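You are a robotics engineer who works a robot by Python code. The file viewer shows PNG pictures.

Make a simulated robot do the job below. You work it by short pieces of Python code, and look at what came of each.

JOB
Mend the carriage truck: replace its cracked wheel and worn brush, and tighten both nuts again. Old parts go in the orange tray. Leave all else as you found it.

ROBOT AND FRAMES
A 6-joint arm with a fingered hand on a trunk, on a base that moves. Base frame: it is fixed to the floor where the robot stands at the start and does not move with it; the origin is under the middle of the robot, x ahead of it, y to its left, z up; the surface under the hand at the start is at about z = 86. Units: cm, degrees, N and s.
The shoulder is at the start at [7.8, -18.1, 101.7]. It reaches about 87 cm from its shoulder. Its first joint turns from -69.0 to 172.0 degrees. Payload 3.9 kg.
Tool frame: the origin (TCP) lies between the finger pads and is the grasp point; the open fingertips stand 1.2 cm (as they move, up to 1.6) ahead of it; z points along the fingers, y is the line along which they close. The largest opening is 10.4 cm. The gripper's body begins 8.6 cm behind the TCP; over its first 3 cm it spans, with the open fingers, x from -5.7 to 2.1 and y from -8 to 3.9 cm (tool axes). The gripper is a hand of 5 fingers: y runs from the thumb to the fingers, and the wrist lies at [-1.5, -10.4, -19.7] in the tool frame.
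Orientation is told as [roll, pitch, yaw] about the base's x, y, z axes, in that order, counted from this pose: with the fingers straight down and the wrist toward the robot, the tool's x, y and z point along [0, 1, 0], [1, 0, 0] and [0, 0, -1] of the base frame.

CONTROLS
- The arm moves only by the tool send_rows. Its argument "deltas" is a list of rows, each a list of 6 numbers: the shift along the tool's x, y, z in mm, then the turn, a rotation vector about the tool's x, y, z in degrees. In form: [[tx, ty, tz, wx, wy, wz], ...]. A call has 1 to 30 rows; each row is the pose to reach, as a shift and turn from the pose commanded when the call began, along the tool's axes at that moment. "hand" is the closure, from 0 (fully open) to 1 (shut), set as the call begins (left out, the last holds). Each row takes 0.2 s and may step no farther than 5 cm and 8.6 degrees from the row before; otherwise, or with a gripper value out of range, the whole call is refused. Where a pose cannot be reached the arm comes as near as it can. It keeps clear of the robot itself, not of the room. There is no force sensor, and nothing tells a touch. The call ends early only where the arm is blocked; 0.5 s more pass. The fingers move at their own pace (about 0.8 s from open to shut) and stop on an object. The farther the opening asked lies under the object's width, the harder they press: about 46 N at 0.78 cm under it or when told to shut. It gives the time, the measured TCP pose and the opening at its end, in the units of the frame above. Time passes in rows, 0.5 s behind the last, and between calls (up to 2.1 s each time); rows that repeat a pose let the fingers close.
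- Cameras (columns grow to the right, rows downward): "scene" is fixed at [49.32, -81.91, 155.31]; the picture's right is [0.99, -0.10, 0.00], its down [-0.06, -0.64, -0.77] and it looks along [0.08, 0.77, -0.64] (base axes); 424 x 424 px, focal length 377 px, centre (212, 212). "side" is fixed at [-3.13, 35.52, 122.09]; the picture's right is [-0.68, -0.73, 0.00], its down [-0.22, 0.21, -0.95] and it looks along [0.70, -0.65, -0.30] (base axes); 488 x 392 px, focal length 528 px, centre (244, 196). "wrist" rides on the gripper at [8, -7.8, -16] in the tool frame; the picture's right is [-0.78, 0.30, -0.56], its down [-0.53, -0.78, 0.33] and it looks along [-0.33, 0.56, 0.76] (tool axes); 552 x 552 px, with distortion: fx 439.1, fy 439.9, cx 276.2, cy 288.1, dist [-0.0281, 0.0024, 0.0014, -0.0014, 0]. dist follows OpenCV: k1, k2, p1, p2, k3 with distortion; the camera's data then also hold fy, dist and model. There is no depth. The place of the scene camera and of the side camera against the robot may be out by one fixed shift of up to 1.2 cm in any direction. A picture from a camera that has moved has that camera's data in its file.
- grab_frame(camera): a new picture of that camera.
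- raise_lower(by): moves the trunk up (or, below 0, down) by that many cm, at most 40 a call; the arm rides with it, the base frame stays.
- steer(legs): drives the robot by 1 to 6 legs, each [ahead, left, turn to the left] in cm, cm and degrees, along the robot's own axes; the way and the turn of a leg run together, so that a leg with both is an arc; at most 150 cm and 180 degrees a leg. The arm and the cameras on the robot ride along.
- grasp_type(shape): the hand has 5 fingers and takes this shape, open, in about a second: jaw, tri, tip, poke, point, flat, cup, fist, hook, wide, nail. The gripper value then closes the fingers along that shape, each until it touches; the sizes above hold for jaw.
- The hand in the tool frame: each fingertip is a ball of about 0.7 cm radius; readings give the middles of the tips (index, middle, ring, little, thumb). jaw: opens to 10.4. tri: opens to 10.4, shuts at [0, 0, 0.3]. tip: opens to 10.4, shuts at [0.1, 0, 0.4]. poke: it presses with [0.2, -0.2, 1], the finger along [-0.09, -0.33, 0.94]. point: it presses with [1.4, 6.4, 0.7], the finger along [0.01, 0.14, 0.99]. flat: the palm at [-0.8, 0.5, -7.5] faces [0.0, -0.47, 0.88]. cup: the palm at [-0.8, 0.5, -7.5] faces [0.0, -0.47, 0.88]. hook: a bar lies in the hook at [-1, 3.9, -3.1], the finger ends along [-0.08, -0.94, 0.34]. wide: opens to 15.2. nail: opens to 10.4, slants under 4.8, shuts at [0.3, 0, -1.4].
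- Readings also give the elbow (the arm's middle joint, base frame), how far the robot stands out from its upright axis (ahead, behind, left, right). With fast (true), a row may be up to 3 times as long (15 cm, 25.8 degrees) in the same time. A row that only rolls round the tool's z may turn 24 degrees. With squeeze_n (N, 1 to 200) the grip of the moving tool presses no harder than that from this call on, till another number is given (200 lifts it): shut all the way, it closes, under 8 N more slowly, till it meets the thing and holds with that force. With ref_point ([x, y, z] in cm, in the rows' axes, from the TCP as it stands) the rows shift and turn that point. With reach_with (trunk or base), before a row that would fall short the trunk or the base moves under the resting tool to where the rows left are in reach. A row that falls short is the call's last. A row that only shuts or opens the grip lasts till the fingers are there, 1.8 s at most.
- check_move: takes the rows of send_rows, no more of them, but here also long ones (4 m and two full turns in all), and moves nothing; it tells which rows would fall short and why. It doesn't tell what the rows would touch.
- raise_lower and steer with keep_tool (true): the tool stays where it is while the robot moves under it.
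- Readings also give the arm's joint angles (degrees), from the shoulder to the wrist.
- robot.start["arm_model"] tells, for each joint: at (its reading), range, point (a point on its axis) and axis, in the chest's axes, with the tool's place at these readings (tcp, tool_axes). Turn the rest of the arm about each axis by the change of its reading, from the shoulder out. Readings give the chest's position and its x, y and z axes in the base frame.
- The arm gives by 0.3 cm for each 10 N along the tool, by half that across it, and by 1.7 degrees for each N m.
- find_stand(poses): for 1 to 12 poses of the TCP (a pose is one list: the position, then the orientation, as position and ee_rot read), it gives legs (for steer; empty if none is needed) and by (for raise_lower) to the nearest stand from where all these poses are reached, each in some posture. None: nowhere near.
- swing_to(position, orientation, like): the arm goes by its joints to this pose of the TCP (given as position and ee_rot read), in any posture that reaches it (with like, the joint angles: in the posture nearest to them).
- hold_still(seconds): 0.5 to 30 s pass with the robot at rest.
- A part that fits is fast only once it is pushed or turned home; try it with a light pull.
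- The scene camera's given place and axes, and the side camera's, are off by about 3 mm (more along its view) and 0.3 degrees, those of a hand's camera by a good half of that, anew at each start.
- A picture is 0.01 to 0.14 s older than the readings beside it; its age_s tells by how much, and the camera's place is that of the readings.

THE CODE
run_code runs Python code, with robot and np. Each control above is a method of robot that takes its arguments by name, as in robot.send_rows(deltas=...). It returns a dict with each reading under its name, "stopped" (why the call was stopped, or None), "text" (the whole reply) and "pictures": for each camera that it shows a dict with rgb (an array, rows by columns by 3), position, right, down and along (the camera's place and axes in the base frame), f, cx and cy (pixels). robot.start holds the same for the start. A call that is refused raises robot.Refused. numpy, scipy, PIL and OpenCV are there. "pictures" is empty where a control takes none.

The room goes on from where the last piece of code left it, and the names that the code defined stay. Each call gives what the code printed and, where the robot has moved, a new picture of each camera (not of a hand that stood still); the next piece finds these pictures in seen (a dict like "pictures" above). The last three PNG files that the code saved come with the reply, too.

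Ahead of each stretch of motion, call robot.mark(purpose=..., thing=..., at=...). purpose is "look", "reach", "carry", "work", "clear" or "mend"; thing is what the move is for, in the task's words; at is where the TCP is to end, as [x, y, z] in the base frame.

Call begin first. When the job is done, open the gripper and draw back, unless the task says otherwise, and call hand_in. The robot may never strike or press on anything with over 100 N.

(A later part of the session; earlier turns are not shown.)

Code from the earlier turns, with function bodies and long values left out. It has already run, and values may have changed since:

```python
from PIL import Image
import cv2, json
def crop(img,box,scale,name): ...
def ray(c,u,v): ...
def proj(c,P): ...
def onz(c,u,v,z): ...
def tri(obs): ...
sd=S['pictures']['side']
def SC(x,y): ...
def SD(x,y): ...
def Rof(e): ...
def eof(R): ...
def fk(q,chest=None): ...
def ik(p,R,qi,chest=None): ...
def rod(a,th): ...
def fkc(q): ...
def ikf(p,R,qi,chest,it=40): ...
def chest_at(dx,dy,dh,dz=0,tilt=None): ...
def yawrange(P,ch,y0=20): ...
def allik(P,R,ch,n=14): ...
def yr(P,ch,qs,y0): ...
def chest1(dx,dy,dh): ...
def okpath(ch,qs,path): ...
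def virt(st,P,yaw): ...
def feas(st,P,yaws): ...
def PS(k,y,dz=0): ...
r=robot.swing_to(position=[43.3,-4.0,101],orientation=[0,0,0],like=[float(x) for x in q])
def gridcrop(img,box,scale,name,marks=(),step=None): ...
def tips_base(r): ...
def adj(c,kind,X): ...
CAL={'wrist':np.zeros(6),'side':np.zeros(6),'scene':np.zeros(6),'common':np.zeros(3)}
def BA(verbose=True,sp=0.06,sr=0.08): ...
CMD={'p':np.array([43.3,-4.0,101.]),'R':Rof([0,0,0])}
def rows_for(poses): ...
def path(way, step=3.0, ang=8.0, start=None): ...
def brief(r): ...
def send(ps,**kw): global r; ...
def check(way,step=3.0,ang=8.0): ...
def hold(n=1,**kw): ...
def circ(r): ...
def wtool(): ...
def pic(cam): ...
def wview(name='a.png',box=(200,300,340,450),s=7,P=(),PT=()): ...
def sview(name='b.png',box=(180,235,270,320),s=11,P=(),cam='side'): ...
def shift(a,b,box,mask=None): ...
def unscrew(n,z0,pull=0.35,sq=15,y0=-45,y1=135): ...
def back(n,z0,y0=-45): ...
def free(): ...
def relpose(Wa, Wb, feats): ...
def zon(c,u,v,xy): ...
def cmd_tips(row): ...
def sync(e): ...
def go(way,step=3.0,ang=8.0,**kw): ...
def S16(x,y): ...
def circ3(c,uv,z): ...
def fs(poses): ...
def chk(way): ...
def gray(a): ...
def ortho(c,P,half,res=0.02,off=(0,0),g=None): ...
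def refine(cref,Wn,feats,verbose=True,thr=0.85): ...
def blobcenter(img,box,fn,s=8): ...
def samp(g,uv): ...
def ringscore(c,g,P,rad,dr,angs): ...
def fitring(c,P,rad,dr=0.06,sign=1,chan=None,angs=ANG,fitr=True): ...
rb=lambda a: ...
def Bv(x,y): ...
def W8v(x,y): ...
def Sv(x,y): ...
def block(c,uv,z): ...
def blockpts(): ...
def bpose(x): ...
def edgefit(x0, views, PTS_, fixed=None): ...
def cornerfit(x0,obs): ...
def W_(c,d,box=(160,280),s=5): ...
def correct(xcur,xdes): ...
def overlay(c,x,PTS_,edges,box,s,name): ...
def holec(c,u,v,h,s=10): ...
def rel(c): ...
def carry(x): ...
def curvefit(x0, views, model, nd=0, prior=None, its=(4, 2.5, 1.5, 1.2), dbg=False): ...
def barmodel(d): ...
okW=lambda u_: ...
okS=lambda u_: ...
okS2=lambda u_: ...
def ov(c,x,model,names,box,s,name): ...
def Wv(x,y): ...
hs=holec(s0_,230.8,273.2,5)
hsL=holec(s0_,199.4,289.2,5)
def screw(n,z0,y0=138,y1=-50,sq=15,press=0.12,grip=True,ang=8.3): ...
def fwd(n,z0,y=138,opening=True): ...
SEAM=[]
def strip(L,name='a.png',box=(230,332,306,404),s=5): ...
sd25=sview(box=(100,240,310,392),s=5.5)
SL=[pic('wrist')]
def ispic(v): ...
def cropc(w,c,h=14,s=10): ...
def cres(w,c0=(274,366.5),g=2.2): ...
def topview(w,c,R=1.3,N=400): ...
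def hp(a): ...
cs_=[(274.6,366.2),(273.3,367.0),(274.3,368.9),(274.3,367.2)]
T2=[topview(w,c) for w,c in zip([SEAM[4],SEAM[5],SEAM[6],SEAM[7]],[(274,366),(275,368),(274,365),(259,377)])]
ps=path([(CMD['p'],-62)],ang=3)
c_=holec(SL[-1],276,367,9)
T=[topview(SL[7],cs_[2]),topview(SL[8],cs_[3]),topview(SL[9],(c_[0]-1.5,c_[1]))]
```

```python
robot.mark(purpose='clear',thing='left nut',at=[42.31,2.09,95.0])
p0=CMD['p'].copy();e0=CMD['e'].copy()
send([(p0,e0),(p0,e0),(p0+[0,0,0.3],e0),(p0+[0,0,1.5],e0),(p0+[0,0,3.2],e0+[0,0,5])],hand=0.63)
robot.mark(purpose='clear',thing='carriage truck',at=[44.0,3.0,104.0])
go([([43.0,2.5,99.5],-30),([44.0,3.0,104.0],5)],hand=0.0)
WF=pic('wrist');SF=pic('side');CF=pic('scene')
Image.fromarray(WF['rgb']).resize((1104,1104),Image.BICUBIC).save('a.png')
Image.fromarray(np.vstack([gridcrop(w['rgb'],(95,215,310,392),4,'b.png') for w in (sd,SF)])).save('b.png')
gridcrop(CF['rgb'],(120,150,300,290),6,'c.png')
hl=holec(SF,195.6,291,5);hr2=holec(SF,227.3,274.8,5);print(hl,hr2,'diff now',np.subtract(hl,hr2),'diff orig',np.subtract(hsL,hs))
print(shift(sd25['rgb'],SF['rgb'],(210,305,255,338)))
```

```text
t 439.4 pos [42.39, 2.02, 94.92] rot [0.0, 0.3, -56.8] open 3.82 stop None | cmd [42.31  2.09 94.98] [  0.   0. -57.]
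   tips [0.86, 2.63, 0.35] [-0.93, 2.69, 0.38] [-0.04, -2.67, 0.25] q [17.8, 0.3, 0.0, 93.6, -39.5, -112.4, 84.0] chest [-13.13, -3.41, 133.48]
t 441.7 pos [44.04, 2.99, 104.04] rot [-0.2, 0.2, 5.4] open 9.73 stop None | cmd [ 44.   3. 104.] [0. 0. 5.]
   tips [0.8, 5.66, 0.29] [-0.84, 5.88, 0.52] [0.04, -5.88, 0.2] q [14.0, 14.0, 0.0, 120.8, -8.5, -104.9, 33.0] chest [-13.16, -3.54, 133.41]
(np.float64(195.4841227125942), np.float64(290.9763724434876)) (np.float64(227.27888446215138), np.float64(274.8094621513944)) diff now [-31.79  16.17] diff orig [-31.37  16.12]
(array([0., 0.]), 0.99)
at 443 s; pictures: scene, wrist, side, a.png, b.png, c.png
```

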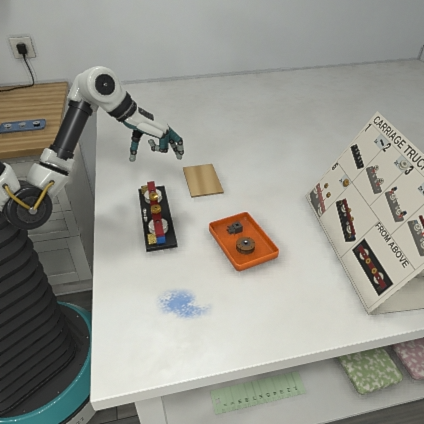

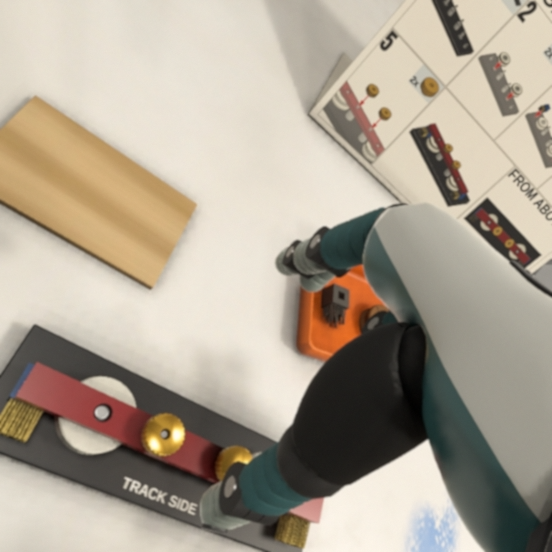

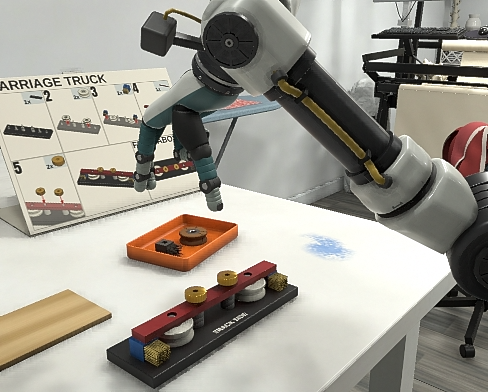

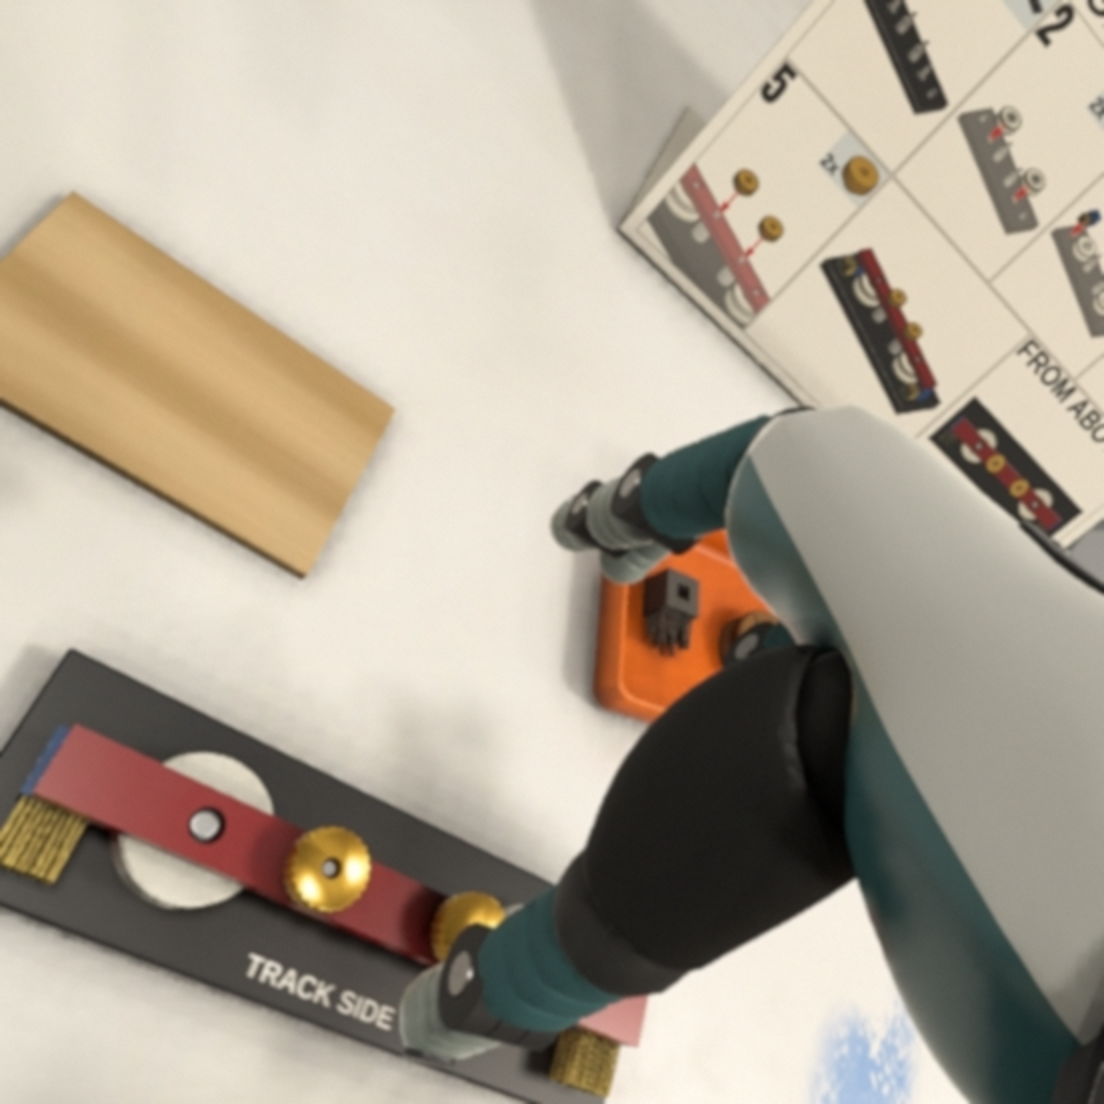

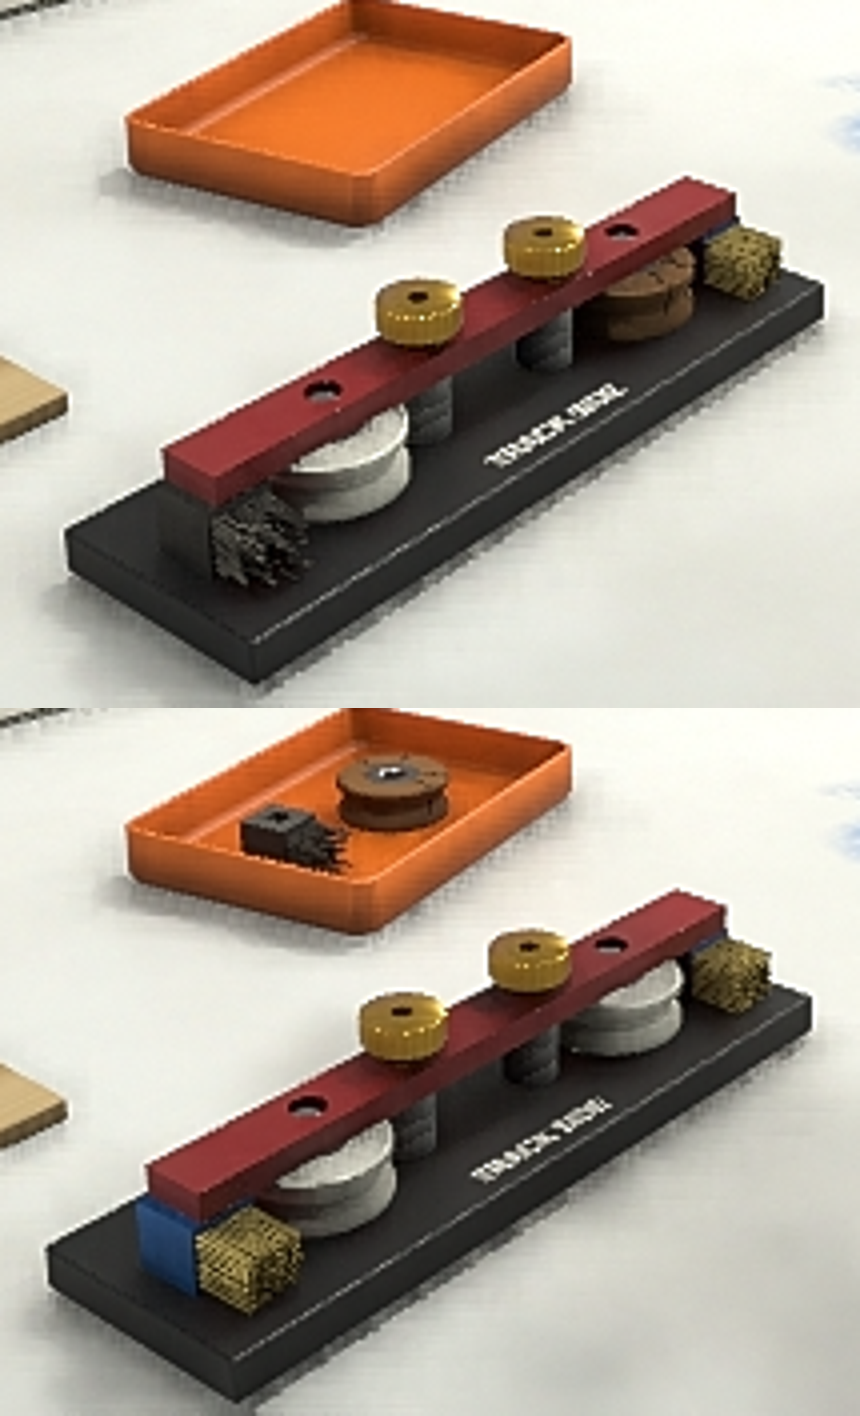

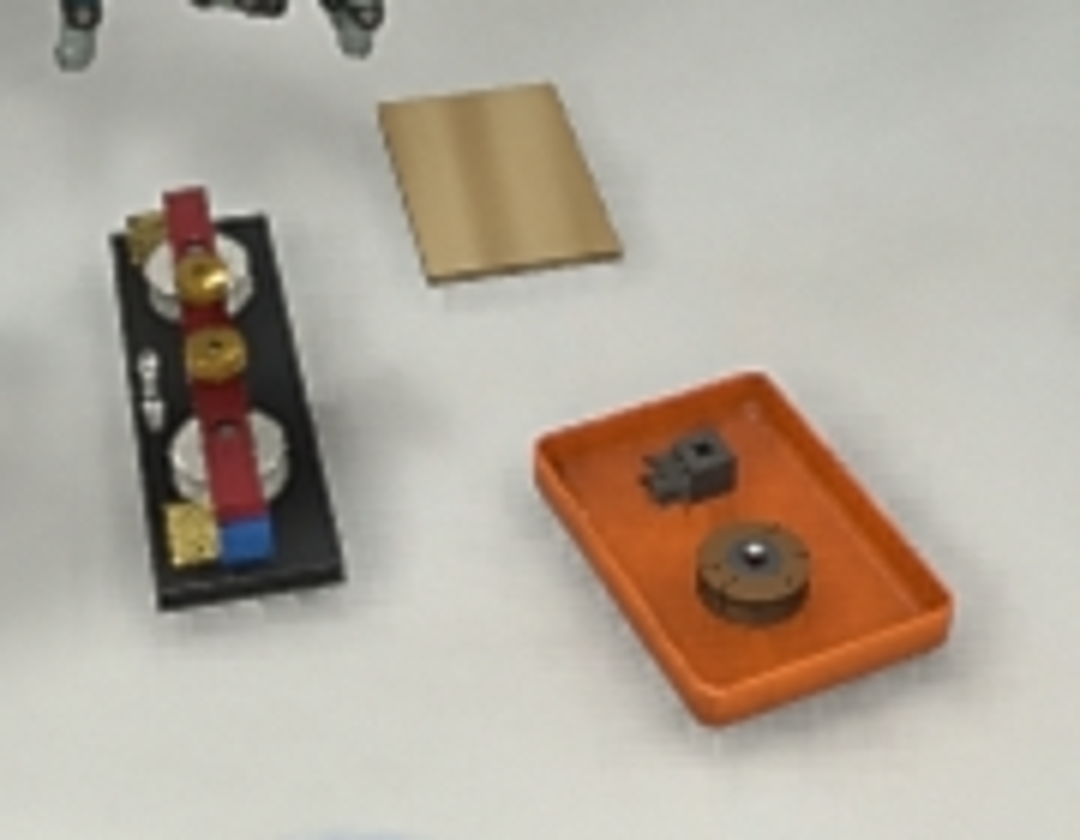

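Request:
hand_in()

```text
Handed in.
```

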